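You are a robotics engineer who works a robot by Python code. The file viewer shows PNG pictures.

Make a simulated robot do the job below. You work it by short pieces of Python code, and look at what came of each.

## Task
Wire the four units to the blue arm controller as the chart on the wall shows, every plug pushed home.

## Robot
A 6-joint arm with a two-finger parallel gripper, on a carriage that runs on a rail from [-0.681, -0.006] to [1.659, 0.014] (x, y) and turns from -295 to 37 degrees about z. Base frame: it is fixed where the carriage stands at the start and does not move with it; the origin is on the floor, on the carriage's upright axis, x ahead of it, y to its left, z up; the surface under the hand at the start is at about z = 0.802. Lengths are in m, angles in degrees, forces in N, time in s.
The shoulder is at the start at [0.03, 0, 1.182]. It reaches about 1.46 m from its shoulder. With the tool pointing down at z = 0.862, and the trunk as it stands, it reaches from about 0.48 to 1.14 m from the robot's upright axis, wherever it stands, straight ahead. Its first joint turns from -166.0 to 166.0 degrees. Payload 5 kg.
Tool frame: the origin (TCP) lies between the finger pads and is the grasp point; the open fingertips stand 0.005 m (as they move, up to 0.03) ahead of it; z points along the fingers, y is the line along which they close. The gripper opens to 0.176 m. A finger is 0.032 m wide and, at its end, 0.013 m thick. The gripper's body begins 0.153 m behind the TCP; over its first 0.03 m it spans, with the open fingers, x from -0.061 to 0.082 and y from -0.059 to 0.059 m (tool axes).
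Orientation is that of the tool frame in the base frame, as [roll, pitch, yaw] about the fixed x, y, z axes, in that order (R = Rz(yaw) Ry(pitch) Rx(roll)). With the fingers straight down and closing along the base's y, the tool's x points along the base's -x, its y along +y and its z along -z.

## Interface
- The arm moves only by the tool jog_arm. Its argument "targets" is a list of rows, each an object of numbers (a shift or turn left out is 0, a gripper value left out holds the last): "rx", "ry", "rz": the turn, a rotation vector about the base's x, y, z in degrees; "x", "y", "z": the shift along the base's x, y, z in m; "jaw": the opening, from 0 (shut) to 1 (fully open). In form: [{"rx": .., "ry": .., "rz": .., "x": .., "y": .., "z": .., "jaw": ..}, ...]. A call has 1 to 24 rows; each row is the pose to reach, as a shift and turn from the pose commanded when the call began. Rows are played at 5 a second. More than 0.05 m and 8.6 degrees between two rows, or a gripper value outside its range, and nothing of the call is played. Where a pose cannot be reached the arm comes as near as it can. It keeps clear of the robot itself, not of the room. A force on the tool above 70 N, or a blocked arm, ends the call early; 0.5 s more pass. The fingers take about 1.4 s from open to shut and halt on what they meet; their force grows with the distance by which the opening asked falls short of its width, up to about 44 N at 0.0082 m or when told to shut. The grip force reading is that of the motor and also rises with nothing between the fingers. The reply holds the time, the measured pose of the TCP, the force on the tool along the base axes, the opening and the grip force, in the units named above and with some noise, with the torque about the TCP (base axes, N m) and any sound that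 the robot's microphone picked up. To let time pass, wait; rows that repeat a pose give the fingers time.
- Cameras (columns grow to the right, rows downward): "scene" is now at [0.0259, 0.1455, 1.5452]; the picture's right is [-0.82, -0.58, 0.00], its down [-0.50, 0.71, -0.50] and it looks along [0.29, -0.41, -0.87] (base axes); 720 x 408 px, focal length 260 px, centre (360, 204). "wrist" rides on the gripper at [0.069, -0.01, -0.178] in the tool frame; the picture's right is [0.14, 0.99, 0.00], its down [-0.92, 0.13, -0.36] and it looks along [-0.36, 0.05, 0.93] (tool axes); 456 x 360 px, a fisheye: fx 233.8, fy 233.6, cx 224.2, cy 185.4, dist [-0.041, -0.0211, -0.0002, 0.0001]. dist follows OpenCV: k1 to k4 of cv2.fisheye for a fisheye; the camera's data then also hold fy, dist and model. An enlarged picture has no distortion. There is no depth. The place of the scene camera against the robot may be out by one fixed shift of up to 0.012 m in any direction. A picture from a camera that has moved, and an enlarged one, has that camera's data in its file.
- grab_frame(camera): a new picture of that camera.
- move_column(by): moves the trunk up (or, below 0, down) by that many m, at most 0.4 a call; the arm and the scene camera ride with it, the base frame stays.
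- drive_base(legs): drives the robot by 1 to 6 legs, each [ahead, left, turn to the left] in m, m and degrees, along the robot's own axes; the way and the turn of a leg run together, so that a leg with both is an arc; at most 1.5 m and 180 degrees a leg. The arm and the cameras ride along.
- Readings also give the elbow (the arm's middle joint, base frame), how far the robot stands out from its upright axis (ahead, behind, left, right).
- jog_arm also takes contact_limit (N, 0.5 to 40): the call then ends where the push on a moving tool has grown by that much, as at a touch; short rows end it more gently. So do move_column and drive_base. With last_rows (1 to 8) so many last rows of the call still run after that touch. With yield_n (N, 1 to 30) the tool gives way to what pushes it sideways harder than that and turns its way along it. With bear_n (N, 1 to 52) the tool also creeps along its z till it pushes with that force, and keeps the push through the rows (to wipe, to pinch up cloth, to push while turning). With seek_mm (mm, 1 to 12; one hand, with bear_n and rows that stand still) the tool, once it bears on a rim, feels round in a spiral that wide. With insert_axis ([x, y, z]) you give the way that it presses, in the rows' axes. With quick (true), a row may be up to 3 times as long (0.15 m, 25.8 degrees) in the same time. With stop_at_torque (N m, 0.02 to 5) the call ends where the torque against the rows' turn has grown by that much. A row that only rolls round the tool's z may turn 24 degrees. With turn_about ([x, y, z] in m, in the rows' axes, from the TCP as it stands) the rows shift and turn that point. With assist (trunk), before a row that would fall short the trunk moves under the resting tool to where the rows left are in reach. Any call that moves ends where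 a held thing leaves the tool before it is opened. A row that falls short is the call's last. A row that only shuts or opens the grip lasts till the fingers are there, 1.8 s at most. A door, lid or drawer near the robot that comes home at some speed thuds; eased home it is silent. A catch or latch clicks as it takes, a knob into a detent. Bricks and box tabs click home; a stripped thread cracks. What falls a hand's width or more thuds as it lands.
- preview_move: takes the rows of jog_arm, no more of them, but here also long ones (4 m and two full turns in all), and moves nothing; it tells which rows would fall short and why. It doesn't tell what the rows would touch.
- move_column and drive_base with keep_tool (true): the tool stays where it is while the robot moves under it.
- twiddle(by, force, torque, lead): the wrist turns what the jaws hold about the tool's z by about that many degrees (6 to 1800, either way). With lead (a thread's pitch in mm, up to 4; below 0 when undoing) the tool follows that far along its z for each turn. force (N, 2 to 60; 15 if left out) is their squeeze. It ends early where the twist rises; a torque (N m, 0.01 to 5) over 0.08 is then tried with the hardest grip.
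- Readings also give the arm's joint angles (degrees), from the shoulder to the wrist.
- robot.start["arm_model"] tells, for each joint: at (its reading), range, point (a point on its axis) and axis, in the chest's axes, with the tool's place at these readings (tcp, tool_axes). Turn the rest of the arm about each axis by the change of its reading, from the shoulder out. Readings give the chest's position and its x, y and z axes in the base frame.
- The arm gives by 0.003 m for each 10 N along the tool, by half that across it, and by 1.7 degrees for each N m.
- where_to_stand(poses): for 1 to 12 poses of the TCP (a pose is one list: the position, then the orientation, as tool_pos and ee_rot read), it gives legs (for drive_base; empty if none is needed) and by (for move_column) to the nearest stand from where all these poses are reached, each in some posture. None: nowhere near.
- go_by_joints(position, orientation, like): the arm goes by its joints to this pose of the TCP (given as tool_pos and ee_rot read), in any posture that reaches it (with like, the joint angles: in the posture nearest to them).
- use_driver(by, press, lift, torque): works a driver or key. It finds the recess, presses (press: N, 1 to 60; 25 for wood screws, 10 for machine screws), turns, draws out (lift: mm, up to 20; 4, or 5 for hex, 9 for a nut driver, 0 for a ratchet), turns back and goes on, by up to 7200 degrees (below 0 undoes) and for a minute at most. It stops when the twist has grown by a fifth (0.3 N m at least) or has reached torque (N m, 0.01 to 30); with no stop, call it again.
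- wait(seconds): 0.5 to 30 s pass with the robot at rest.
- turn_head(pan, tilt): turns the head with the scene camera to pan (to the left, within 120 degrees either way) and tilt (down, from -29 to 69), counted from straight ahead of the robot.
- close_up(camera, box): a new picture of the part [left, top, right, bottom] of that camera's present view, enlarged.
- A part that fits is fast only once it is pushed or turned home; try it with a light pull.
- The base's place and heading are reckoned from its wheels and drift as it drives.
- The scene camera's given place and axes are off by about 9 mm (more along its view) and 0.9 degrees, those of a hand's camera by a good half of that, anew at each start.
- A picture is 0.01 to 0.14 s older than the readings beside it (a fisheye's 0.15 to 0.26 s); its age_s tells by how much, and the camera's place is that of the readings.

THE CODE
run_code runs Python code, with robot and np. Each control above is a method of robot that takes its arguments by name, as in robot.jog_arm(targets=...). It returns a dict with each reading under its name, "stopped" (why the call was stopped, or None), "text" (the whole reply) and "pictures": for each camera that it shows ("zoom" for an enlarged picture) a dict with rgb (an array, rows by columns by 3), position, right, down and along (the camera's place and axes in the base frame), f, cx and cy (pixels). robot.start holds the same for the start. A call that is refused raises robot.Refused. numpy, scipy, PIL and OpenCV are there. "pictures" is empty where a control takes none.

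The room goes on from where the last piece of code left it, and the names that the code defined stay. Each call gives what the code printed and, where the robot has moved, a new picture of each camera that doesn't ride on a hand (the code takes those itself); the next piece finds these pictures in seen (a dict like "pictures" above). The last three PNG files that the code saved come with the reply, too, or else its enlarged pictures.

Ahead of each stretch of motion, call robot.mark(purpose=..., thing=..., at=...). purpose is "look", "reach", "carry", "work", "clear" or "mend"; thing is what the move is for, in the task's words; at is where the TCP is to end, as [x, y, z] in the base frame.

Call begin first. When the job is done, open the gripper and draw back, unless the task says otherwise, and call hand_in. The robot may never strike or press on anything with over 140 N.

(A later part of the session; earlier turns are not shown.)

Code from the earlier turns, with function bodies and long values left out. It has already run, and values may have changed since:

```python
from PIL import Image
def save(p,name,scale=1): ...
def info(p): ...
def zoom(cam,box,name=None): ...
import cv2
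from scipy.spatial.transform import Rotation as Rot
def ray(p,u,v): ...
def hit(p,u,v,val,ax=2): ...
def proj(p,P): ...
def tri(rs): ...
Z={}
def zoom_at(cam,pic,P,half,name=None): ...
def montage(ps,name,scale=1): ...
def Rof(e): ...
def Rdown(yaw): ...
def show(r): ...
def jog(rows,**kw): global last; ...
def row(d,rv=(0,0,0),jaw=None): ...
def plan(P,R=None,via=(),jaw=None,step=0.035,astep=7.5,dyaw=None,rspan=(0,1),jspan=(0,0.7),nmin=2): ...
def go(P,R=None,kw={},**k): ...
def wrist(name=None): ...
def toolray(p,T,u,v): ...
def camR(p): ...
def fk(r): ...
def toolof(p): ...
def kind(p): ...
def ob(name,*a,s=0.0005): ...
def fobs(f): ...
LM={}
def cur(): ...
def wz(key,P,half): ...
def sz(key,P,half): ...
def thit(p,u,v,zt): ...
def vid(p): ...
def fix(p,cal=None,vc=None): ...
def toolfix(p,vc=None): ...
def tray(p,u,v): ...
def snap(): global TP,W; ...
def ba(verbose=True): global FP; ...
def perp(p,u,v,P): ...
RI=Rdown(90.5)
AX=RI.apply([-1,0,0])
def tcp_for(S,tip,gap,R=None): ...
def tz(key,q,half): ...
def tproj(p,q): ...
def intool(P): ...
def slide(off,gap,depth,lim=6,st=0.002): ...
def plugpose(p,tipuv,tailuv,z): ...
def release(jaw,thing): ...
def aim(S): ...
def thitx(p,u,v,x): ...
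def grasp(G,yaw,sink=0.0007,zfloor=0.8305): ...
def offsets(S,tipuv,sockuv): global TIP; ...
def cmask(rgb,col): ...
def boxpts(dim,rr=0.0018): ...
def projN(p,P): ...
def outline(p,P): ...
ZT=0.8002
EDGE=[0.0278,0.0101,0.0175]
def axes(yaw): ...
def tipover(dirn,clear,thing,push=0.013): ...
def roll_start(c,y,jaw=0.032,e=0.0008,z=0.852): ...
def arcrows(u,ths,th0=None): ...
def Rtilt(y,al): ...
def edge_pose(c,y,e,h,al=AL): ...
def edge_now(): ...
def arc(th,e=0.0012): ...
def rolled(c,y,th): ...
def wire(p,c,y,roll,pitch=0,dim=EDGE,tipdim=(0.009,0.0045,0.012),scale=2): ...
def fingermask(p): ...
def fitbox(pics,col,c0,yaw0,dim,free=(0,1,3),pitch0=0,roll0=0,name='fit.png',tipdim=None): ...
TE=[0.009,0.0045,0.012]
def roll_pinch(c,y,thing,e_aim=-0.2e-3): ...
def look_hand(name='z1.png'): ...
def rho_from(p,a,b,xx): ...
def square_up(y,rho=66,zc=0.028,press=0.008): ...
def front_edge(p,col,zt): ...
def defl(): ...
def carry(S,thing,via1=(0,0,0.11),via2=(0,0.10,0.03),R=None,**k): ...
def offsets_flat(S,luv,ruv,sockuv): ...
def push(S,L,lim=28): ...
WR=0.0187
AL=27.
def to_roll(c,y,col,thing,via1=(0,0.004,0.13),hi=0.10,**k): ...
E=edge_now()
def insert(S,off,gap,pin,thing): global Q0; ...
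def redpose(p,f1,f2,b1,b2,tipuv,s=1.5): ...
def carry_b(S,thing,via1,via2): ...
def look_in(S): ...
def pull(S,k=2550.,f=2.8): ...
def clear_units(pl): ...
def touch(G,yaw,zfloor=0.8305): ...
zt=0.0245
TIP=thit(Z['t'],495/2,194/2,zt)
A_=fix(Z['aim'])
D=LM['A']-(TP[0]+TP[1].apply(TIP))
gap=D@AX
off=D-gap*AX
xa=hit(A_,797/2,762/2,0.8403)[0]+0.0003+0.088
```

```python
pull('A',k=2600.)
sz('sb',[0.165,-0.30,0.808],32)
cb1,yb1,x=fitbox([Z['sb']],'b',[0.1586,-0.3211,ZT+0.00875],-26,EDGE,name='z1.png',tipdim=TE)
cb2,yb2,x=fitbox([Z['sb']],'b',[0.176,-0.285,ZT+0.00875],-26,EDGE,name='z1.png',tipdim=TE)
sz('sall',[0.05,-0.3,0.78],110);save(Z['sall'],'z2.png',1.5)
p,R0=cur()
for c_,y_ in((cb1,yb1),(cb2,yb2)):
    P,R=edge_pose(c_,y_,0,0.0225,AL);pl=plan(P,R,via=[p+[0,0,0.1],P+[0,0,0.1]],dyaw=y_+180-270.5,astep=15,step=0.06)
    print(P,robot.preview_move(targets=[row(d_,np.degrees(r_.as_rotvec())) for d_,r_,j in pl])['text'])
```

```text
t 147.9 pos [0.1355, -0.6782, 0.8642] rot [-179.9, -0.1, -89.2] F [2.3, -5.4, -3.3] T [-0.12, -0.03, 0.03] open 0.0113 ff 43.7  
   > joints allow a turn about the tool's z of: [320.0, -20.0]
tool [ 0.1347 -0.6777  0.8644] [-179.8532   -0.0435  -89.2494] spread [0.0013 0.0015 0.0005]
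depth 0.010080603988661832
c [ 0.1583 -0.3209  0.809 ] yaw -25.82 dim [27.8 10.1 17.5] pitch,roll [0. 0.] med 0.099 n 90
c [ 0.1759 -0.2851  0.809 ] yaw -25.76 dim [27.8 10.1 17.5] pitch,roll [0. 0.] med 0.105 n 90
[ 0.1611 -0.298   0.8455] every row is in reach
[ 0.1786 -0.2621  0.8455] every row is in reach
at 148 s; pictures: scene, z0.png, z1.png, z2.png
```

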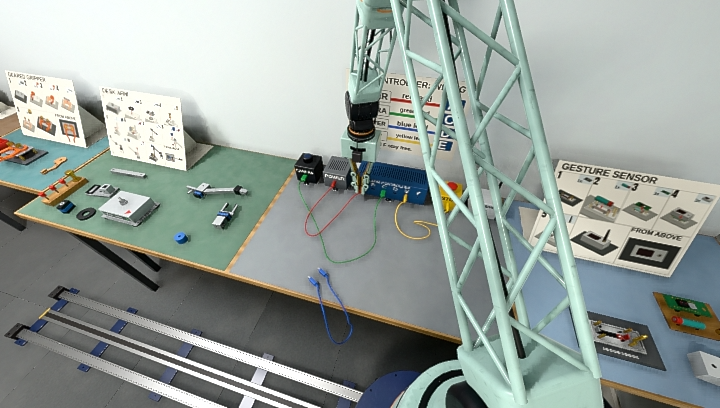

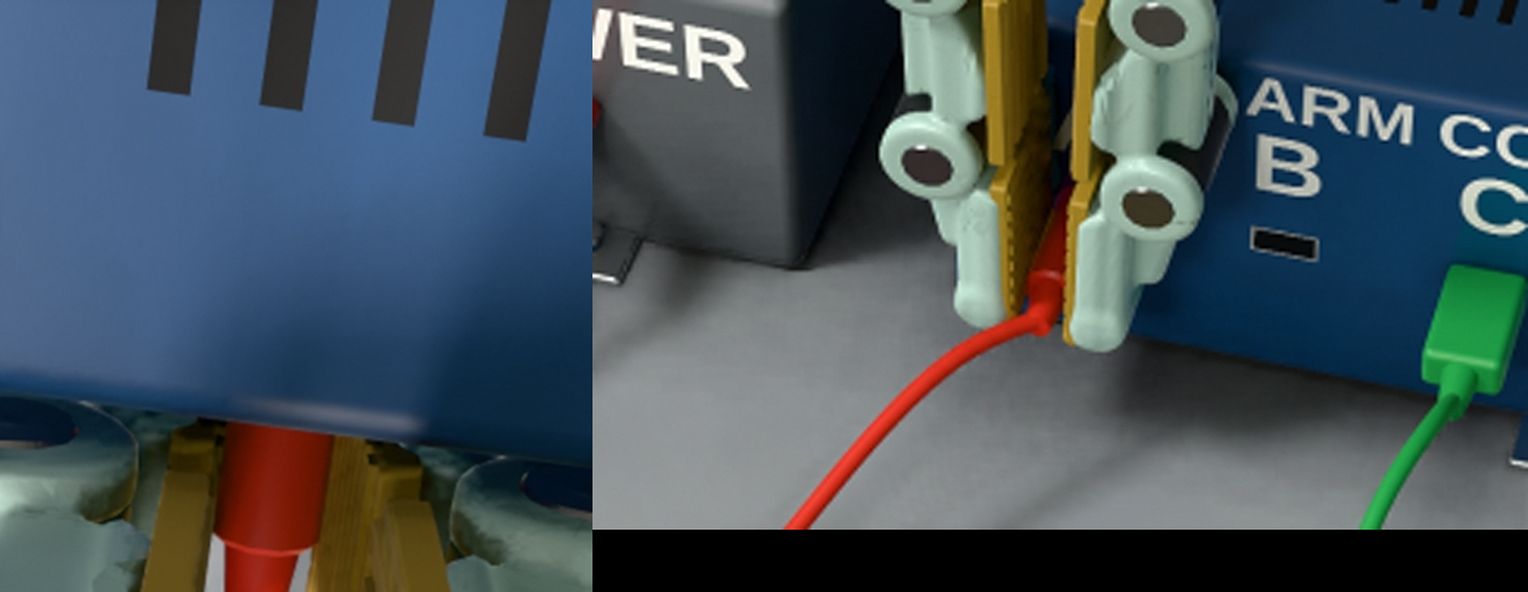

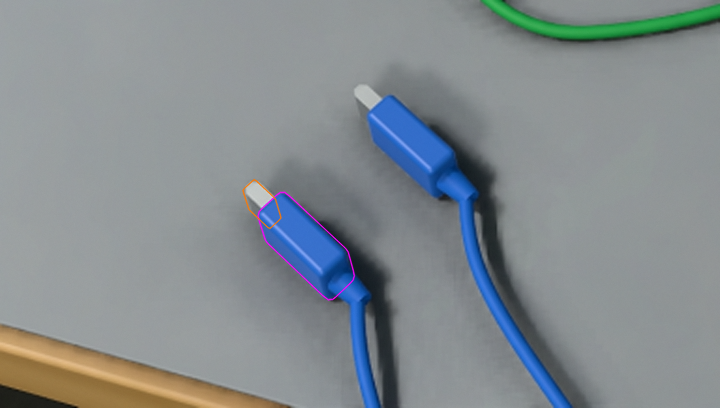

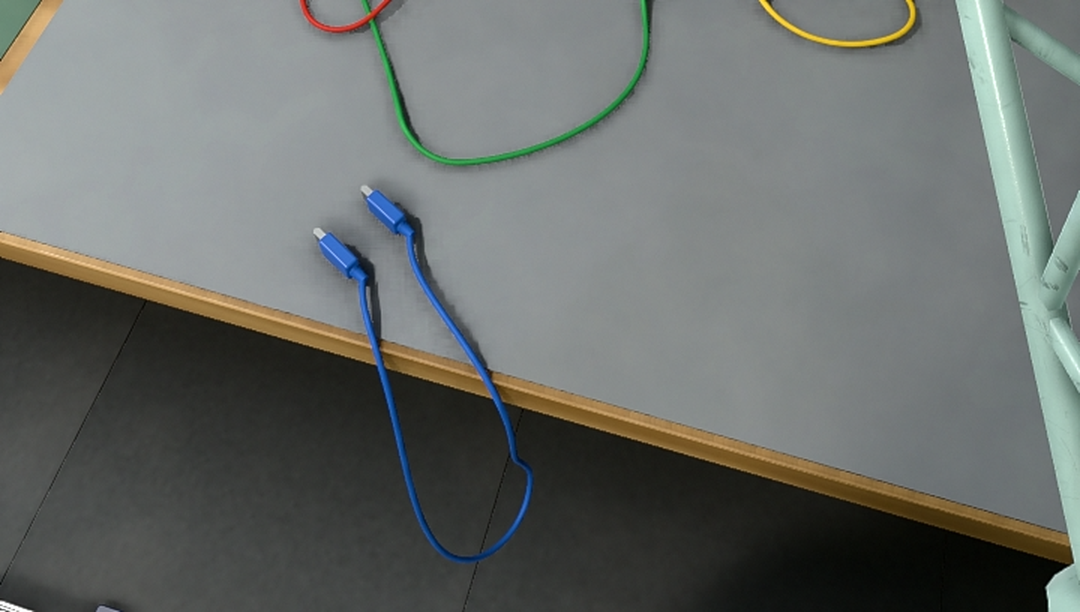

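```python
def topmap(p,x0,x1,y0,y1,res=0.0004,z=0.803):
    xs=np.arange(x1,x0,-res);ys=np.arange(y0,y1,res);X,Y=np.meshgrid(xs,ys)
    uv=projN(fix(p),np.c_[X.ravel(),Y.ravel(),np.full(X.size,z)]).astype(np.float32)-0.5
    im=cv2.remap(p['rgb'],uv[:,0].reshape(X.shape),uv[:,1].reshape(X.shape),cv2.INTER_CUBIC)
    return im,lambda P:np.c_[(x1-np.atleast_2d(P)[:,0])/res,(np.atleast_2d(P)[:,1]-y0)/res].astype(np.int32)
sz('t2',[0.12,-0.32,0.8],75)
im,px=topmap(Z['t2'],-0.02,0.26,-0.44,-0.21)
def foot(im,c,y,col):
    d,n=axes(y)
    for a,b in(((-0.024,0.009),(-0.038,0.05)),((-0.014,0.014),(-0.005,0.005))):
        cv2.polylines(im,[px(np.array([c+d*i+n*j for i,j in((a[0],b[0]),(a[1],b[0]),(a[1],b[1]),(a[0],b[1]))]))],True,col,1)
d,n=axes(yb1);foot(im,cb1-n*0.018,yb1,(255,0,255));foot(im,cb2,yb2,(255,255,0))
Image.fromarray(im).save('z0.png')
```

```text
at 148 s; pictures: z0.png
```

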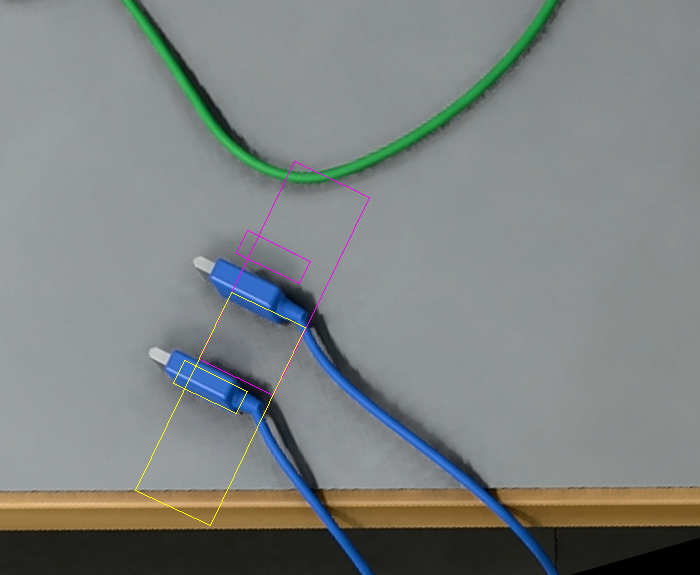

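```python
p,R0=cur();d,n=axes(yb1)
for cx,cy in ((0.113,-0.324),(0.118,-0.326),(0.123,-0.326)):
    cN=np.array([cx,cy,cb1[2]]);rows=[]
    P0=cb1-d*0.0075;P0[2]=0.837;P1=cN-d*0.0075;P1[2]=0.837;P2,R2=edge_pose(cN,yb1,0,0.0225,AL);P3,_=edge_pose(cN,yb1,0.015,0.011,AL);P4=P1-n*0.014-[0,0,0.009]
    for P,R in ((P0,Rdown(yb1+180)),(P1,Rdown(yb1+180)),(P2,R2),(P3,R2),(P4,Rdown(yb1+180))): rows.append(row(P-p,np.degrees((R*R0.inv()).as_rotvec())))
    print(cx,cy,robot.preview_move(targets=rows)['text'])
im,px=topmap(Z['t2'],-0.02,0.26,-0.44,-0.21);foot(im,np.array([0.123,-0.326,0.8]),yb1,(255,0,255));Image.fromarray(im).save('z0.png')
```

```text
0.113 -0.324 every row is in reach
0.118 -0.326 every row is in reach
0.123 -0.326 every row is in reach
at 148 s; pictures: scene, z0.png
```

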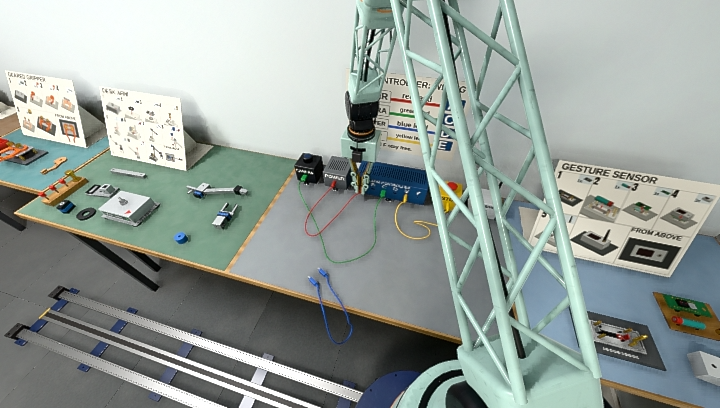

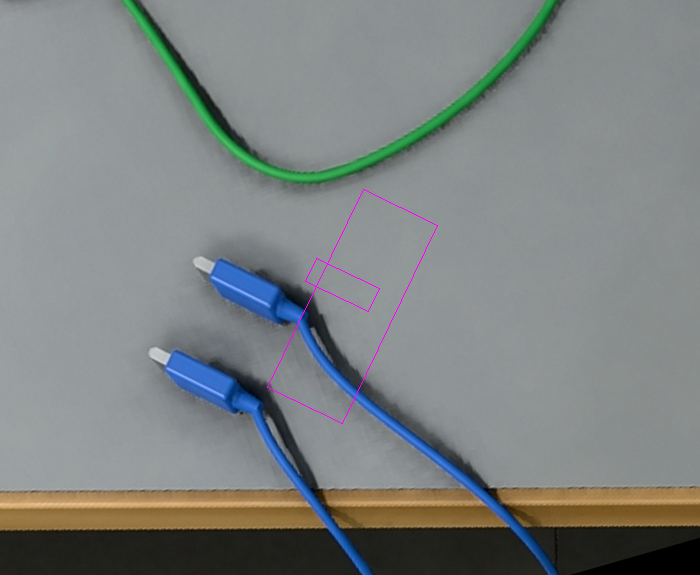

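```python
release(0.022,'red plug in port A');snap()
p,R=cur();P=cb1-d*0.0075;P[2]=0.8365;kw=dict(via=[p+[0,0.004,0.09],p+[0.0,0.10,0.09],P+[0,0,0.09],P+[0,0,0.06]],dyaw=yb1+180-270.6,rspan=(0.08,0.88),astep=8.3,step=0.04)
pl=plan(P,Rdown(yb1+180),**kw);cl=clear_units(pl);print(len(pl),cl);assert cl.min()>=2
robot.mark(purpose='reach',thing='blue lead, first plug',at=P.tolist())
go(P,Rdown(yb1+180),**kw)
snap();wz('t',cb1,30)
c,y,x=fitbox([Z['t']],'b',cb1,yb1,EDGE,name='z0.png',tipdim=TE);print(intool(c))
```

```text
t 149.3 pos [0.1356, -0.6781, 0.8642] rot [180.0, -0.2, -89.2] F [-0.1, 0.2, -1.0] T [0.02, -0.01, -0.03] open 0.0219 ff 0.1  
   > mean force: [-0.01, -0.07, -0.06]
   > joints allow a turn about the tool's z of: [320.0, -20.0]
tool [ 0.1348 -0.678   0.8642] [-179.9794   -0.1351  -89.2099] spread [0.002  0.0004 0.0003]
21 [  3.   5.  13.  26.  45.  62.  82. 104. 126. 149. 173. 198. 223. 249. 271. 293. 314. 330. 335. 335. 335.]
rows 21
t 153.8 pos [0.1527, -0.3168, 0.8379] rot [-179.9, 0.2, 153.9] F [0.3, 0.8, 0.2] T [0.05, -0.02, 0.0] open 0.0219 ff 0.0  
   > joints allow a turn about the tool's z of: [190.0, -180.0]
tool [ 0.152  -0.3161  0.8379] [-179.9076    0.0704  153.8704] spread [0.0014 0.0011 0.0011]
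c [ 0.1575 -0.3208  0.809 ] yaw -25.78 dim [27.8 10.1 17.5] pitch,roll [0. 0.] med 0.19 n 90
[-0.007  -0.0018  0.0289]
at 154 s; pictures: scene, z0.png
```

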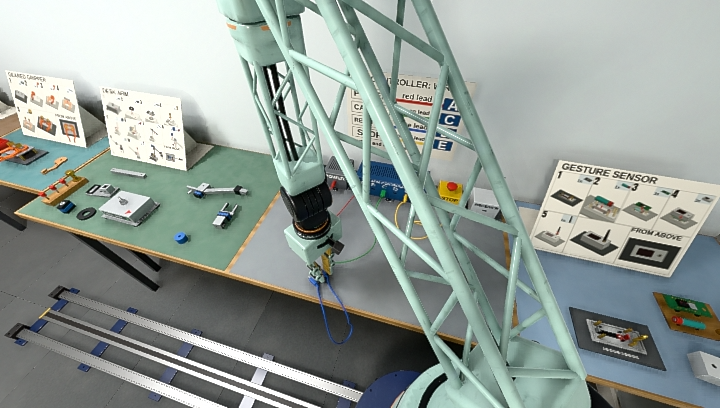

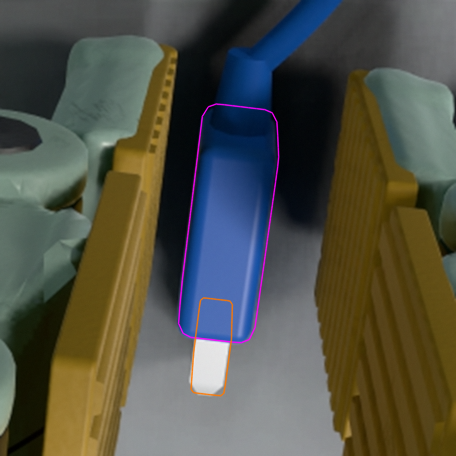

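```python
cN=np.array([0.123,-0.326,cb1[2]]);d,n=axes(y);p,R0=cur();a=-n*0.0016;D=cN-c+a;up=np.array([0,0,1.])
robot.mark(purpose='carry',thing='blue plug: shift it clear of its twin to have room for rolling it',at=(p+D).tolist())
r=jog([row(a,jaw=0.018),row(a,jaw=0.004),row(a+(D-a)*0.15+up*0.002),row(a+(D-a)*0.55+up*0.003),row(a+(D-a)*0.9+up*0.002),row(D),row(D,jaw=WR)])
snap();assert not r['stopped'];wz('t',cN,30)
c,y,x=fitbox([Z['t']],'b',cN,y,EDGE,name='z2.png',tipdim=TE);print(intool(c));assert abs(intool(c)[1])<0.003 and abs(y-yb1)<4
p,R0=cur();rows=[]
for nn,h,al in ((-9.3,11,3),(-9,16,9),(-7.5,21,16),(-3.5,23,22.5),(0.3,22.5,27)):
    P,R=edge_pose(c,y,-nn/1000,h/1000-0.0005,al);rows.append(row(P-p,np.degrees((R*R0.inv()).as_rotvec())))
robot.mark(purpose='reach',thing='blue plug: fingertip on its top face',at=P.tolist())
jog(rows);snap();wz('t',c,30);sz('t2',c,35);save(Z['t2'],'z1.png')
c,y,x=fitbox([Z['t']],'b',c,y,EDGE,name='z0.png',tipdim=TE)
d,n=axes(y);E=edge_now();print('e',-(E-c)@n,'h',E[2]-ZT,'back',-(E-c)@d)
```

```text
t 155.9 pos [0.1164, -0.3232, 0.8392] rot [180.0, 0.4, 153.9] F [0.1, 0.3, -0.4] T [0.02, 0.0, 0.01] open 0.0189 ff 0.0  
   > joints allow a turn about the tool's z of: [190.0, -160.0]
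tool [ 0.1164 -0.3227  0.8385] [-179.9986    0.3549  153.8861] spread [0.0007 0.001  0.0011]
c [ 0.1219 -0.3269  0.809 ] yaw -41.16 dim [27.8 10.1 17.5] pitch,roll [0. 0.] med 0.067 n 83
[-0.0066 -0.0014  0.0296]
Traceback (most recent call last):
  File "code86", line 6, in <module>
    c,y,x=fitbox([Z['t']],'b',cN,y,EDGE,name='z2.png',tipdim=TE);print(intool(c));assert abs(intool(c)[1])<0.003 and abs(y-yb1)<4
                                                                                         ^^^^^^^^^^^^^^^^^^^^^^^^^^^^^^^^^^^^^^^^
AssertionError
at 156 s; pictures: scene, z2.png
```

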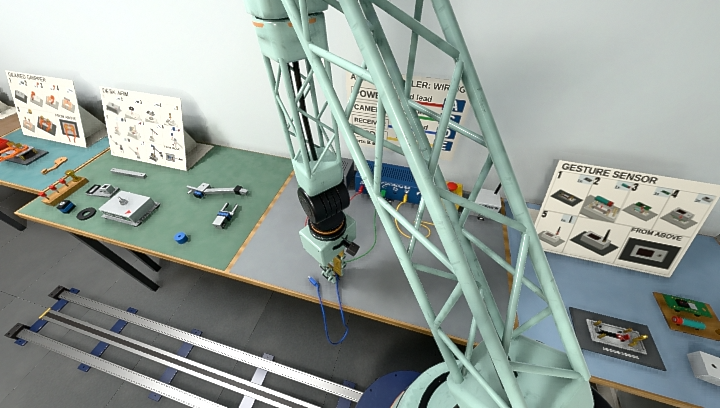

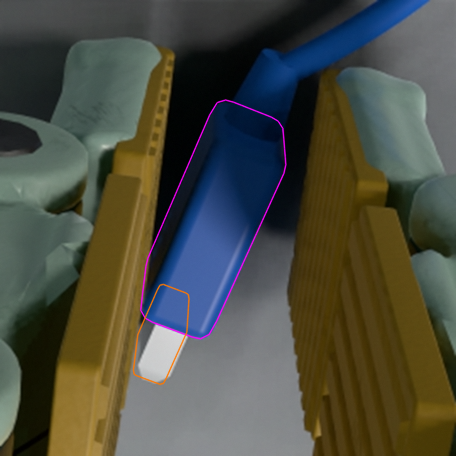

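```python
p,R0=cur();rows=[];y0=R0.as_euler('xyz',degrees=True)[2]-180
for nn,h,al,f in ((-9.0,11,2,0.25),(-9,15,6,0.6),(-8.5,19.5,12,0.9),(-6,22.5,18,1),(-2.5,23.5,23.5,1),(0.3,23,27,1)):
    P,R=edge_pose(c,y0+(y-1-y0)*f,-nn/1000,h/1000-0.0005,al);rows.append(row(P-p,np.degrees((R*R0.inv()).as_rotvec())))
robot.mark(purpose='reach',thing='blue plug: fingertip on its top face',at=P.tolist())
jog(rows);snap();wz('t',c,30);sz('t2',c,35);save(Z['t2'],'z1.png')
c,y,x=fitbox([Z['t']],'b',c,y,EDGE,name='z0.png',tipdim=TE)
d,n=axes(y);E=edge_now();print('e',-(E-c)@n,'h',E[2]-ZT,'back',-(E-c)@d)
```

```text
t 158.8 pos [0.1325, -0.3045, 0.8455] rot [-153.2, 0.0, 137.8] F [0.5, 0.0, -0.1] T [0.02, -0.04, -0.03] open 0.0189 ff 0.0  
   > joints allow a turn about the tool's z of: [250.0, -90.0]
tool [ 0.1318 -0.3051  0.8449] [-153.1695   -0.0088  137.7015] spread [0.0014 0.0011 0.001 ]
c [ 0.121  -0.3279  0.809 ] yaw -42.96 dim [27.8 10.1 17.5] pitch,roll [0. 0.] med 0.06 n 52
e -0.002140762927413092 h 0.022414065991268495 back 0.007391338470975061
at 159 s; pictures: scene, z1.png, z0.png
```

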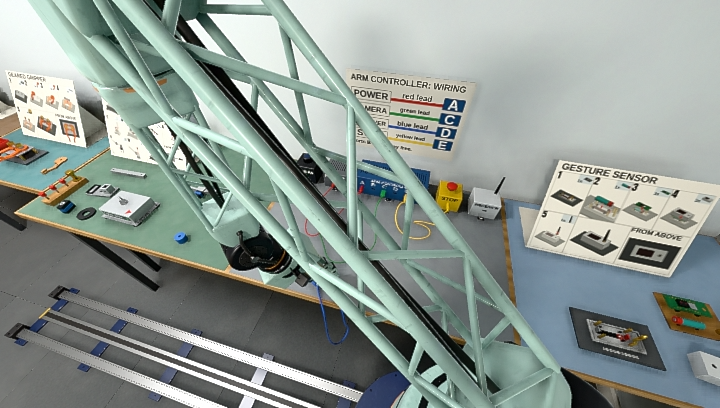

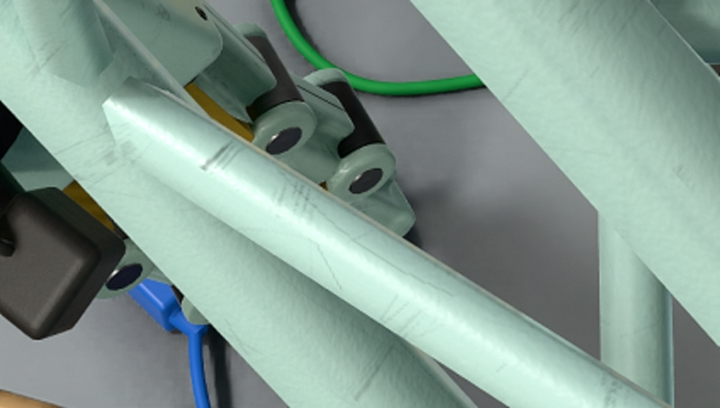

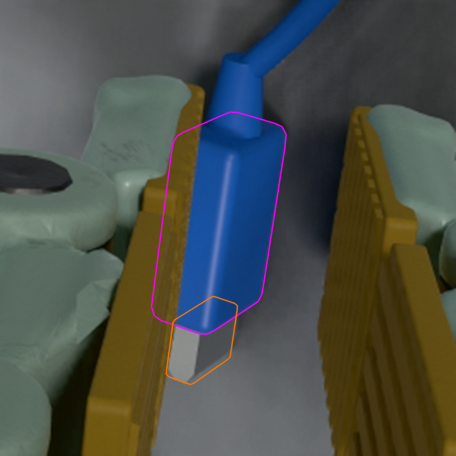

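```python
def roll_pinch(c,y,thing,e_aim=-0.2e-3):
    d,n=axes(y);E=edge_now();cor=-n*(e_aim+(E-c)@n)+d*(-(E-c)@d-0.0075);h=E[2]-ZT-0.0165
    dy=(y+180-TP[1].as_euler('xyz',degrees=True)[2]+180)%360-180
    cor=cor+(E-TP[0])-Rot.from_euler('z',dy,degrees=True).apply(E-TP[0])
    robot.mark(purpose='work',thing=thing,at=(TP[0]-n*0.015+[0,0,-h-0.005]).tolist())
    r=jog([row(cor+[0,0,-x],[0,0,dy]) for x in np.arange(h-0.003,h+0.0046,0.0015)],contact_limit=3)
    snap();E=edge_now();e=-(E-c)@n;print('touch: e',e,'h',E[2]-ZT)
    if not r['stopped'] or abs(E[2]-ZT-0.0165)>0.002: return
    S=[(0,1.2),(3.6,1.1),(7.2,1.4),(10.5,2.5),(13.0,4.3),(14.4,5.4),(14.9,5.7)]
    jog([row(-n*a/1000+[0,0,-b/1000]) for a,b in S])
    jog([row(-n*0.0002,jaw=0.0152)]);snap();E=edge_now();print('e',-(E-c)@n,'h',E[2]-ZT)
roll_pinch(c,y,'blue plug: roll it over and pinch it across its width');look_hand();front_edge(Z['t'],'b',0.029)
```

```text
t 160.2 pos [0.1312, -0.3057, 0.8404] rot [-153.2, 0.0, 137.3] F [-0.1, -0.1, 0.0] T [-0.05, -0.02, 0.0] open 0.0189 ff 0.0 STOP stopped in row 5: the force on the tool changed by as much as was asked; the commanded pose now lies on the row's line, as far along as the tool got
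   > joints allow a turn about the tool's z of: [250.0, -90.0]
   > stopped in row 5: the force on the tool changed by as much as was asked; the commanded pose now lies on the row's line, as far along as the tool got
tool [ 0.1308 -0.3063  0.8394] [-153.1285    0.0735  137.231 ] spread [0.0008 0.001  0.0019]
touch: e -0.0005494720336671313 h 0.016926853061909664
t 161.8 pos [0.1209, -0.3156, 0.8363] rot [-153.2, 0.1, 137.2] F [1.8, -0.1, 5.8] T [0.04, -0.09, 0.0] open 0.0189 ff 0.0  
   > joints allow a turn about the tool's z of: [250.0, -90.0]
t 162.6 pos [0.1207, -0.3156, 0.8362] rot [-153.0, 0.2, 137.1] F [1.4, 1.2, 5.4] T [-0.05, -0.17, 0.07] open 0.0181 ff 12.5  
   > joints allow a turn about the tool's z of: [250.0, -90.0]
tool [ 0.1203 -0.3168  0.8351] [-152.9728    0.166   137.1746] spread [0.0016 0.0019 0.0017]
e 0.013958136209199907 h 0.01247946461042082
front x -0.022 rho 73.1 rms 1e-05
at 163 s; pictures: scene, z1.png
```

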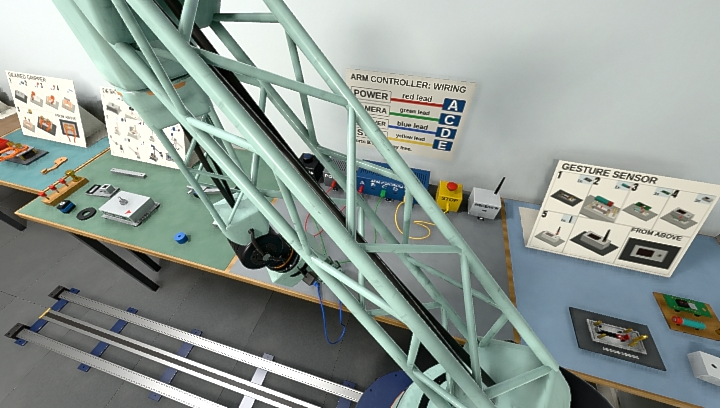

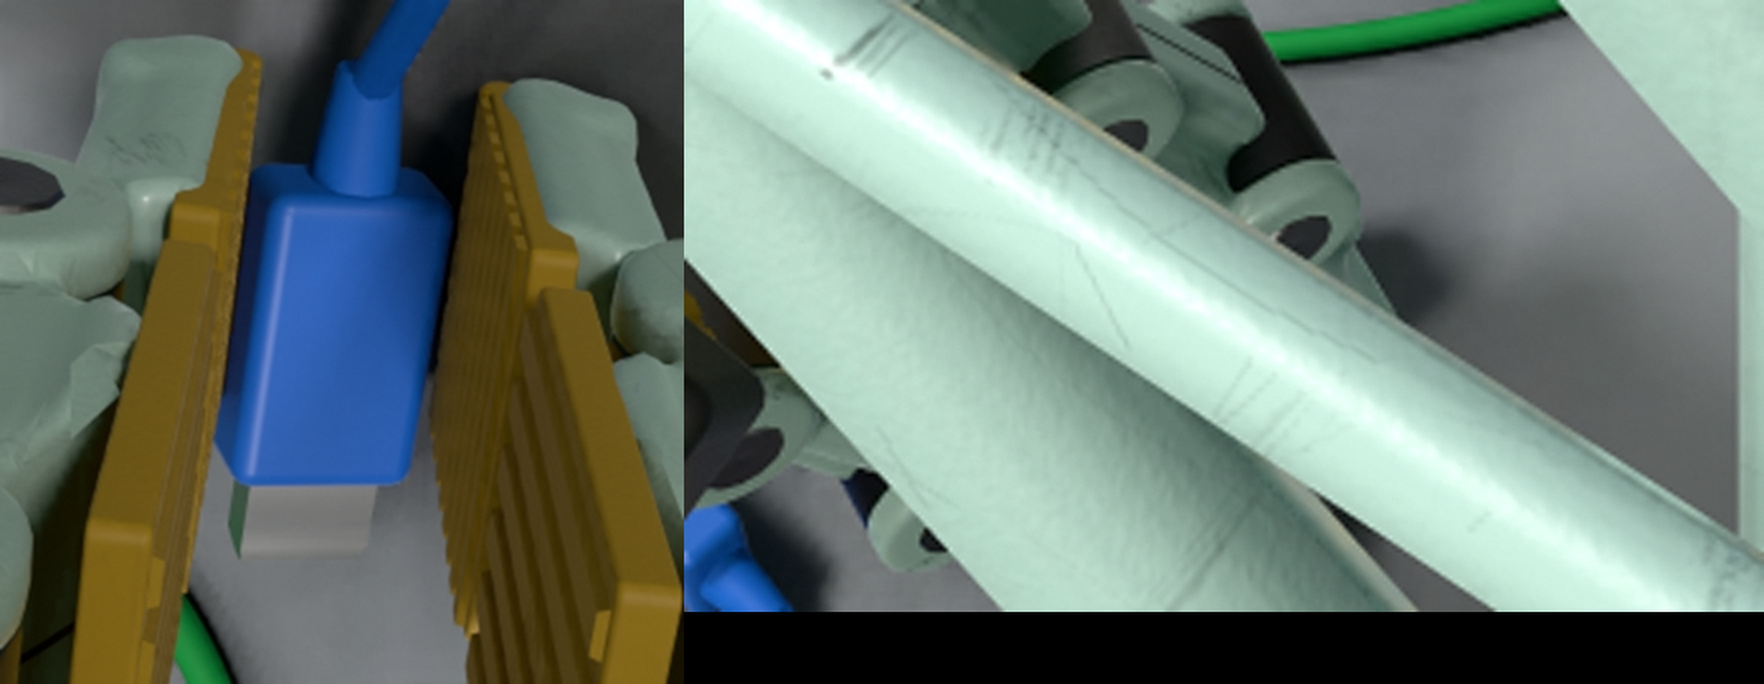

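```python
square_up(y,rho=70,press=0.0075);snap();look_hand();zt=TP[0][2]-(ZT+0.0048);fx_,rho=front_edge(Z['t'],'b',zt)
```

```text
pivot [ 0.1188 -0.3296  0.8003]
t 165.6 pos [0.1067, -0.3325, 0.831] rot [179.7, -0.1, 137.1] F [5.0, 5.0, 10.9] T [0.15, -0.21, 0.07] open 0.017 ff 8.3  
   > joints allow a turn about the tool's z of: [170.0, -180.0]
tool [ 0.1066 -0.3331  0.8308] [179.7354  -0.1402 137.0522] spread [0.0004 0.001  0.0012]
front x -0.0222 rho 89.9 rms 0.0
at 166 s; pictures: scene, z1.png
```

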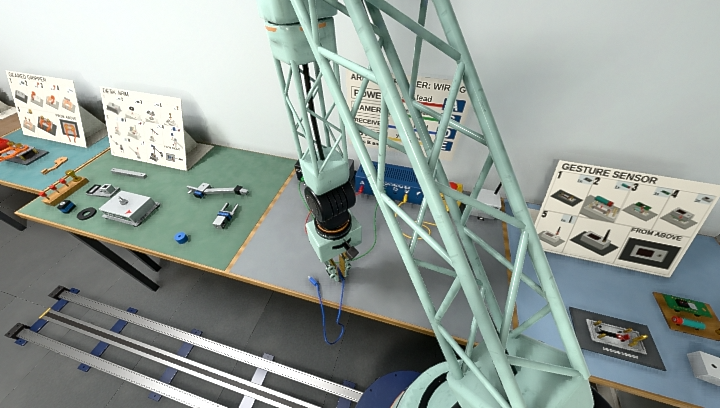

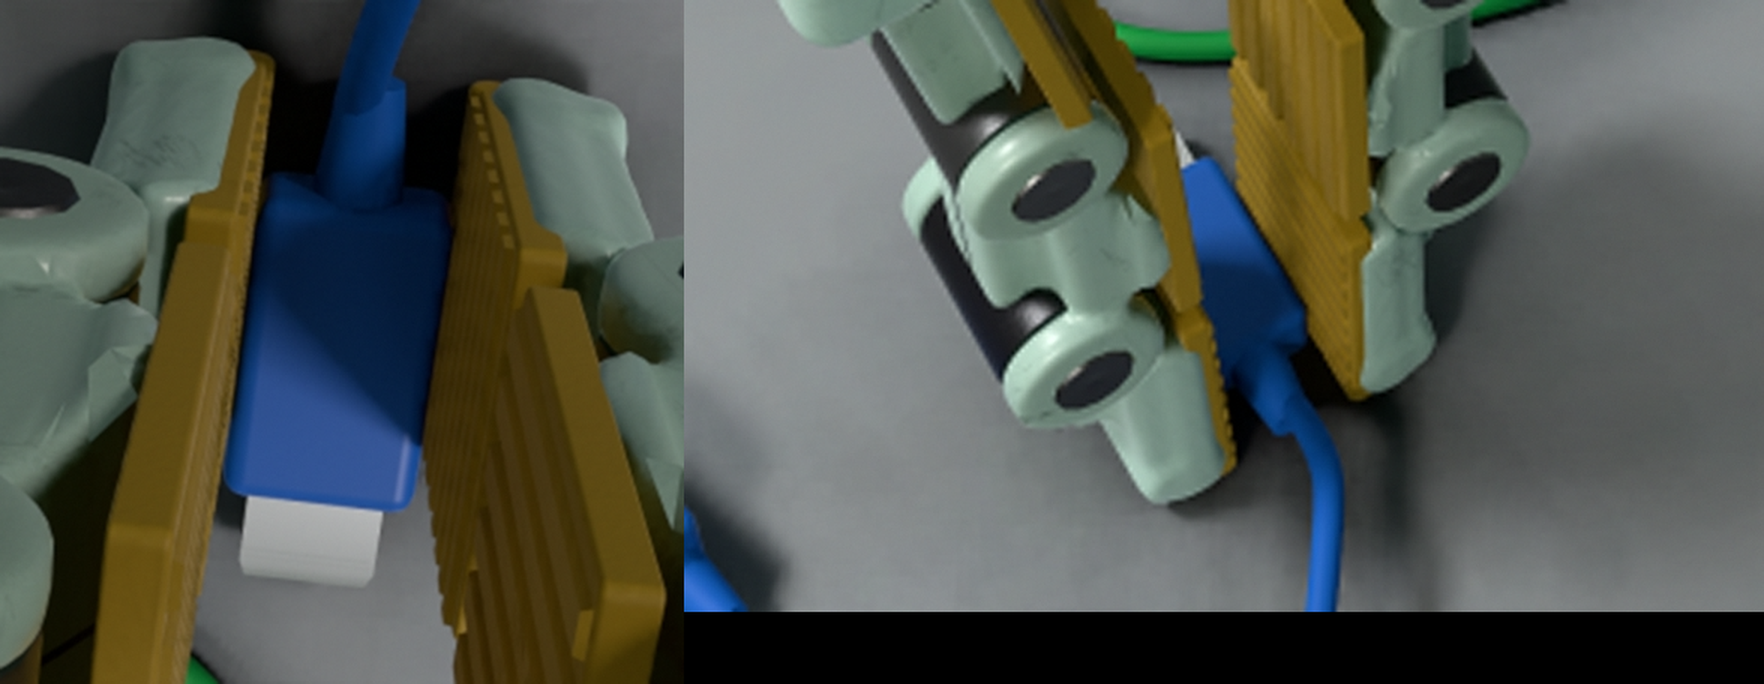

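```python
d,n=axes(y);jog([row(n*0.0015+[0,0,0.001],jaw=0)]*2);snap();tz('t',[-0.014,0,0.025],26);zt=(zt+TP[0][2]-(ZT+0.0048))/2;fx_,rho=front_edge(Z['t'],'b',zt);TIP=np.array([fx_-0.009,0,zt]);print(TIP)
P=tcp_for(LM['REC'],TIP,0.010);p,_=cur()
robot.mark(purpose='carry',thing='blue lead, first plug to RECEIVER',at=P.tolist())
PL=plan(P+defl(),RI,via=[p+[0,-0.01,0.08],[0.02,-0.53,0.91],P+[0,0.13,0.03]],rspan=(0.05,0.9),step=0.032)
print([round(float(np.hypot(*(p+a[0]-[-0.26,0,0])[:2])),3) for a in PL])
K=int(len(PL)*0.5)
r=jog([row(d_,np.degrees(r_.as_rotvec())) for d_,r_,j in PL[:K]])
sz('sall',[0.05,-0.33,0.78],110);save(Z['sall'],'z2.png',1.5)
```

```text
t 166.6 pos [0.1069, -0.3323, 0.8307] rot [179.9, 0.0, 137.1] F [-1.5, -1.1, 9.5] T [-0.08, -0.08, -0.01] open 0.0168 ff 36.1  
   > joints allow a turn about the tool's z of: [170.0, -180.0]
tool [ 0.1063 -0.3327  0.8298] [-179.9996   -0.0414  137.0232] spread [0.0011 0.0009 0.0015]
front x -0.0221 rho 89.5 rms 1e-05
[-0.0311  0.      0.0253]
[0.495, 0.498, 0.502, 0.506, 0.509, 0.511, 0.513, 0.514, 0.517, 0.52, 0.524, 0.529, 0.536, 0.544, 0.555, 0.567, 0.582, 0.6, 0.623, 0.646, 0.661, 0.666]
t 169.3 pos [-0.0995, -0.5001, 0.8971] rot [179.4, -0.4, 112.5] F [0.1, 0.6, -0.6] T [-0.02, 0.02, -0.03] open 0.0168 ff 36.2  
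   > joints allow a turn about the tool's z of: [180.0, -170.0]
at 170 s; pictures: scene, z2.png
```

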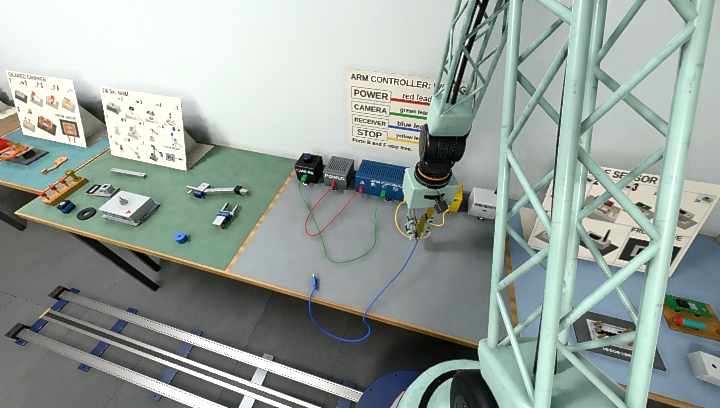

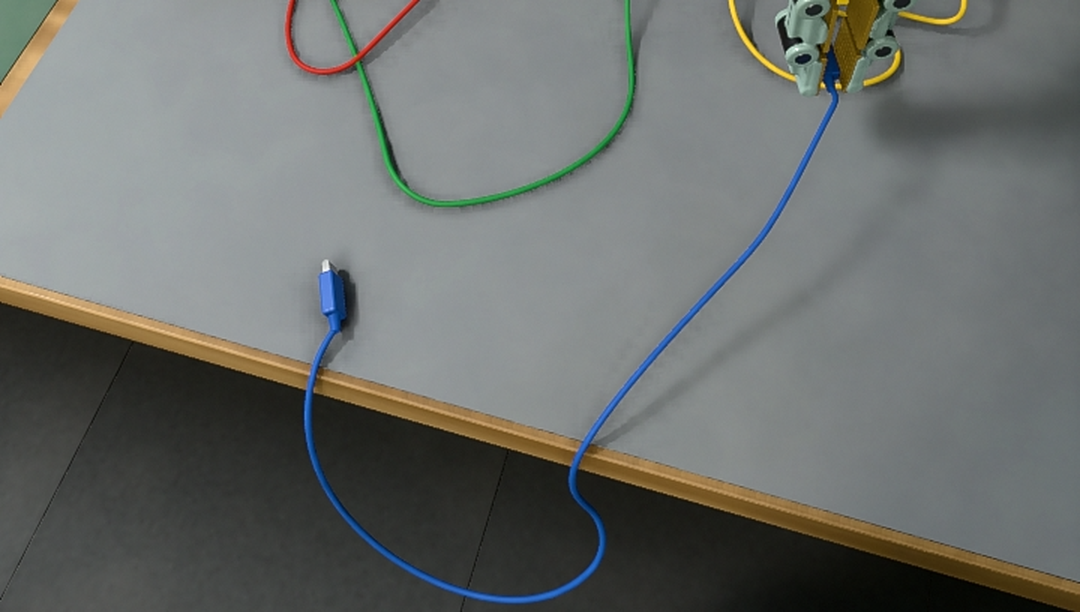

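```python
snap()
def b2look(name='z0.png'):
    global cb2,yb2
    sz('sb',cb2,30);cb2,yb2,x=fitbox([Z['sb']],'b',cb2,yb2,EDGE,free=(0,1,3,8),name=name,tipdim=TE);cb2[2]=ZT+0.00875
cb2=hit(fix(Z['sall']),332/1.5,296/1.5,0.809);yb2=-60;b2look()
S_=fix(Z['sall']);print(hit(S_,318/1.5,368/1.5,0.8),hit(S_,318/1.5,380/1.5,0.8),hit(S_,582/1.5,455/1.5,0.8));save(W,'w.png',2)
```

```text
tool [-0.1    -0.4995  0.8963] [179.4862  -0.415  112.5635] spread [0.0008 0.0012 0.0013]
c [ 0.1719 -0.2866  0.809 ] yaw -62.52 dim [27.8 10.1 17.5] pitch,roll [  0.     -18.4169] med 0.08 n 90
[ 0.1653 -0.2443  0.8   ] [ 0.1624 -0.2373  0.8   ] [-0.0041 -0.2387  0.8   ]
at 171 s; pictures: z0.png, w.png
```

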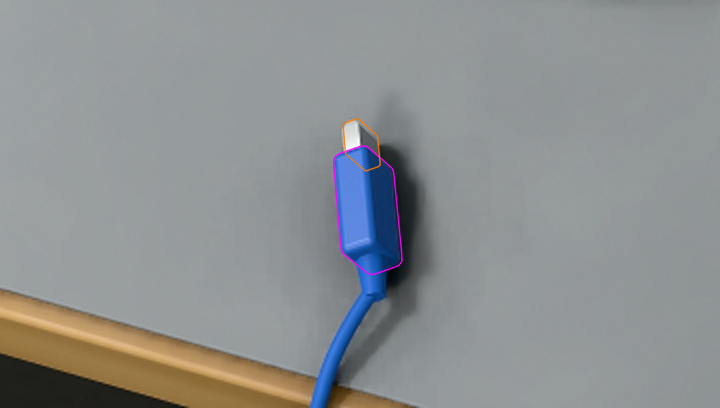

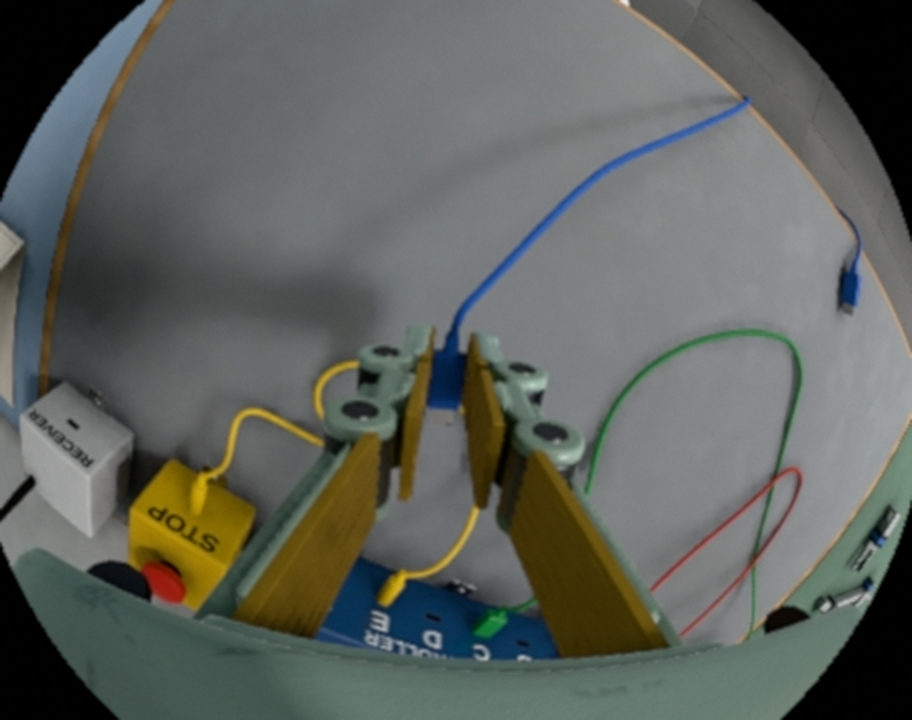

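```python
LM['D']=np.array([0.0032,-0.7001,0.8403]);P=tcp_for(LM['D'],TIP,0.010);p,_=cur()
robot.mark(purpose='carry',thing='blue lead, first plug to port D',at=P.tolist())
PL=plan(P,RI,via=[[0.0,-0.55,0.90],P+[0,0.03,0.025]],rspan=(0,0.8),step=0.022)
K=int(len(PL)*0.5)
r=jog([row(d_,np.degrees(r_.as_rotvec())) for d_,r_,j in PL[:K]]);snap();b2look()
sz('sall',[0.05,-0.33,0.78],110);save(Z['sall'],'z2.png',1.5)
```

```text
t 172.6 pos [-0.0287, -0.5574, 0.8963] rot [-179.7, -0.2, 100.2] F [0.4, 0.4, -0.5] T [-0.08, 0.02, -0.01] open 0.0168 ff 36.2  
   > joints allow a turn about the tool's z of: [160.0, -180.0]
tool [-0.0288 -0.5569  0.8953] [-179.7086   -0.0792  100.1621] spread [0.0001 0.0012 0.0021]
c [ 0.1723 -0.2865  0.809 ] yaw -62.53 dim [27.8 10.1 17.5] pitch,roll [  0.     -20.5768] med 0.081 n 90
at 173 s; pictures: scene, z0.png, z2.png
```

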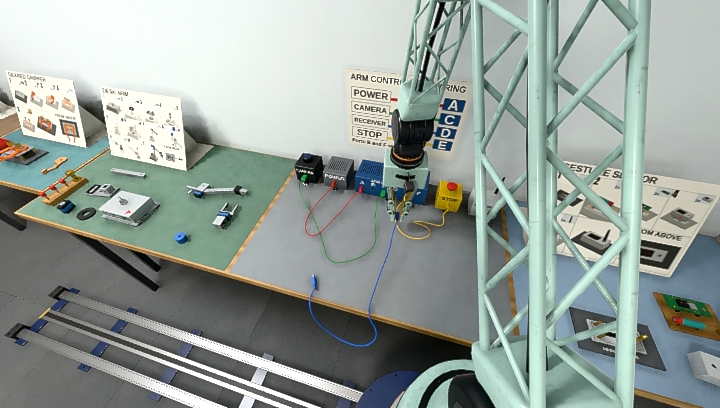

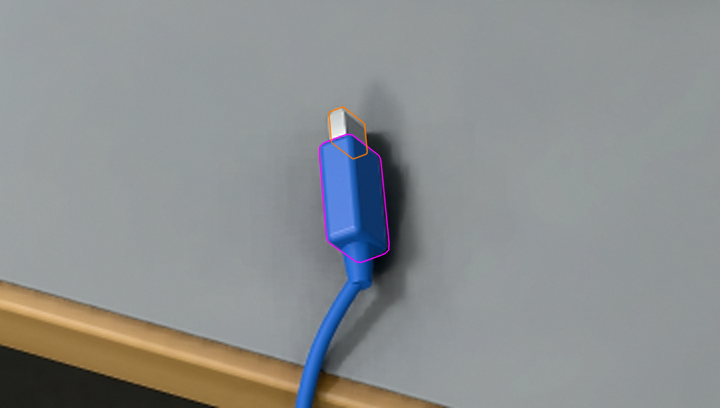

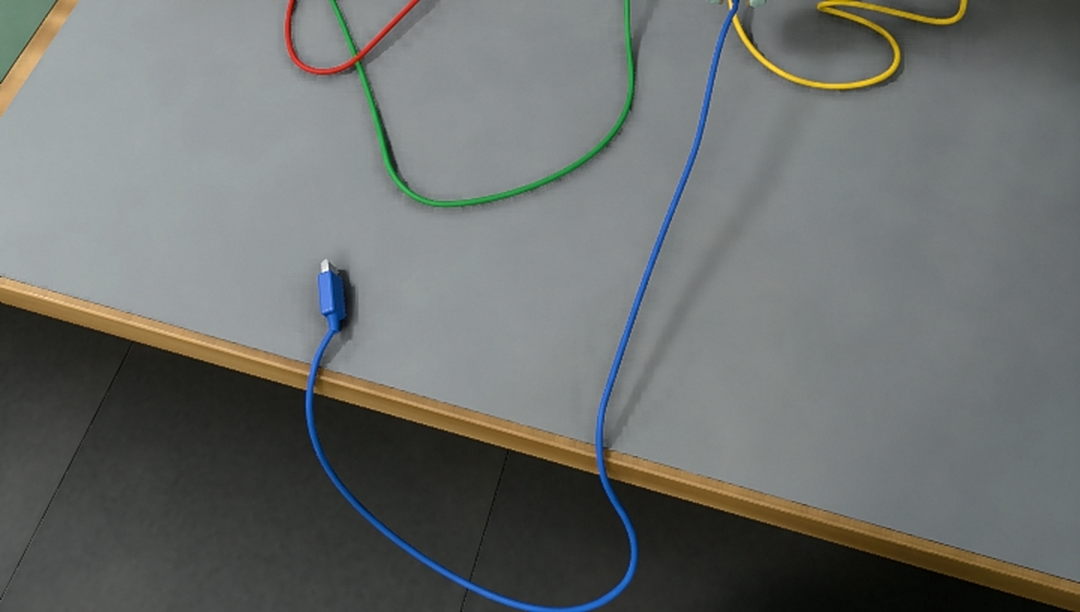

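```python
go(P,RI,via=[[0.004,-0.61,0.895],P+[0,0.012,0.018]],rspan=(0,0.7),step=0.018)
aim('D');front_edge(Z['aim'],'b',zt);b2look('z2.png')
```

```text
rows 10
t 175.4 pos [0.0033, -0.659, 0.8648] rot [179.9, 0.4, 90.5] F [0.3, 0.2, -0.1] T [0.0, -0.02, -0.03] open 0.0173 ff 36.6  
   > joints allow a turn about the tool's z of: [150.0, -190.0]
tool [ 0.0035 -0.6591  0.8645] [179.9021   0.371   90.4352] spread [0.0004 0.0013 0.0007]
pred tip [450.925  497.2533] socket [423.7146 625.6684]
front x -0.0222 rho 89.8 rms 1e-05
c [ 0.1727 -0.2861  0.809 ] yaw -63.87 dim [27.8 10.1 17.5] pitch,roll [  0.     -22.7878] med 0.077 n 90
at 175 s; pictures: scene, z0.png, z1.png, z2.png
```

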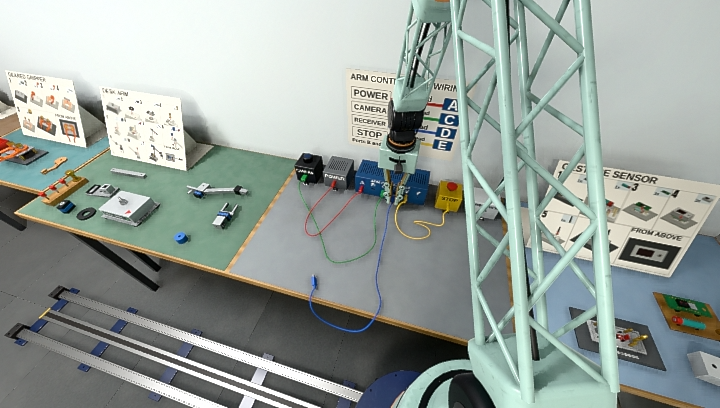

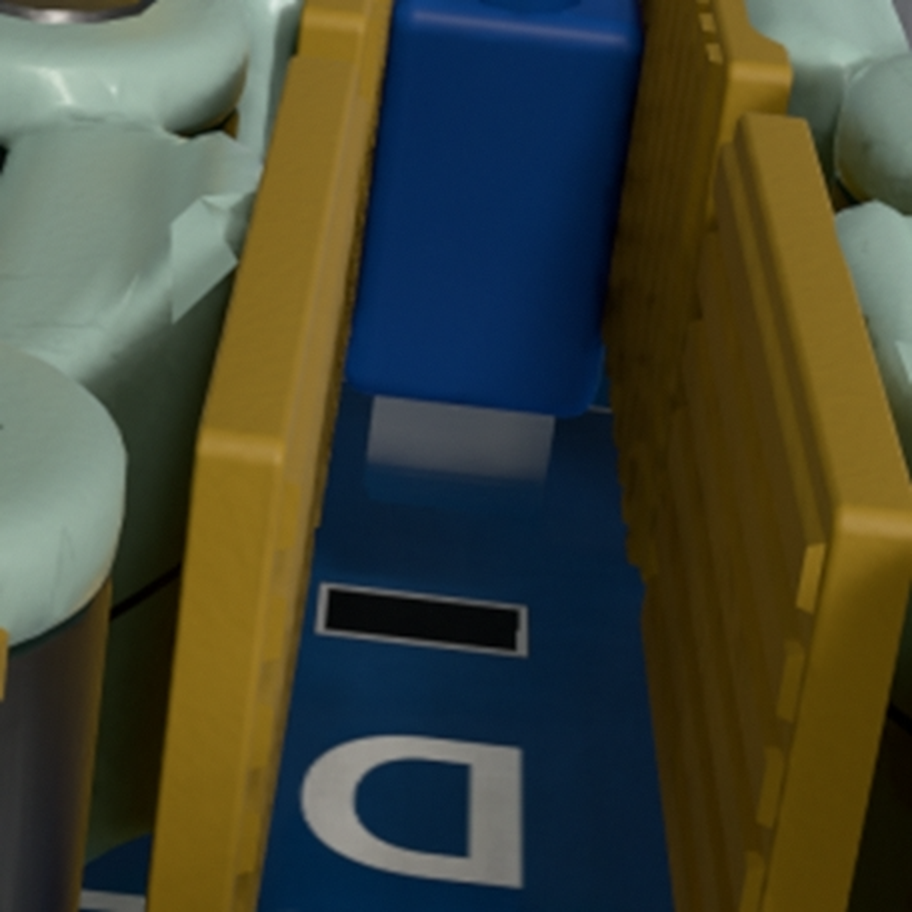

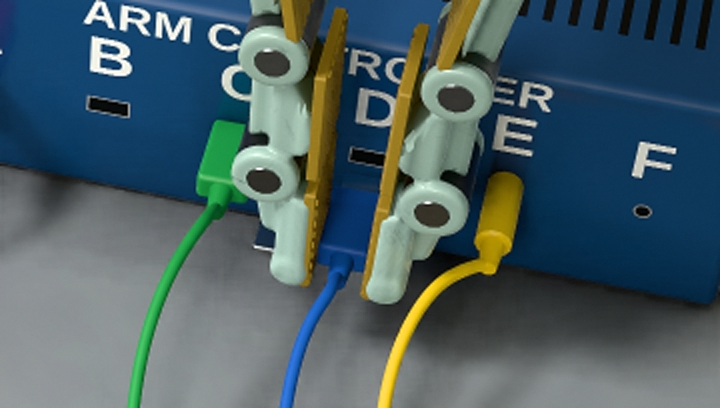

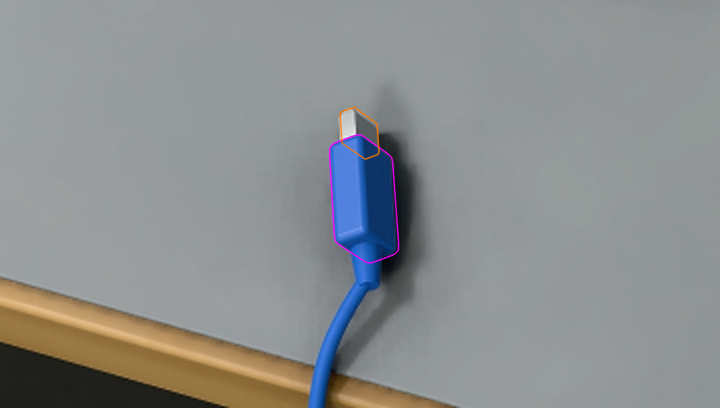

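```python
off,gap=offsets_flat('D',(371,430),(551,447),(423,620))
insert('D',off*0.7,gap,0.009,'blue plug into port D')
```

```text
TIP [-0.0311  0.      0.0253] w 0.012082525115862535 gap 0.009213349096489002 off [-0.0008 -0.      0.0009] socket at [ 0.0031 -0.6997  0.8403]
t 177.6 pos [0.0026, -0.6739, 0.8653] rot [179.8, -0.1, 90.6] F [0.5, -2.7, -3.0] T [0.08, -0.01, 0.03] open 0.017 ff 35.9 STOP stopped in row 8: the force on the tool changed by as much as was asked; the commanded pose now lies on the row's line, as far along as the tool got
   > joints allow a turn about the tool's z of: [150.0, -190.0]
   > stopped in row 8: the force on the tool changed by as much as was asked; the commanded pose now lies on the row's line, as far along as the tool got
tool [ 0.0028 -0.6729  0.865 ] [179.7559  -0.1359  90.5126] spread [0.0005 0.0021 0.0004]
depth 0.004327038495596381
t 179.2 pos [0.0034, -0.6789, 0.8641] rot [179.8, -0.8, 90.6] F [0.8, 9.6, -3.0] T [0.32, 0.01, 0.03] open 0.017 ff 36.1  
   > joints allow a turn about the tool's z of: [150.0, -190.0]
   > heard: snap
tool [ 0.0025 -0.6782  0.8643] [179.8494  -0.7294  90.5   ] spread [0.0013 0.0014 0.0004]
depth 0.009326020157927965
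at 179 s; pictures: scene, z0.png
```

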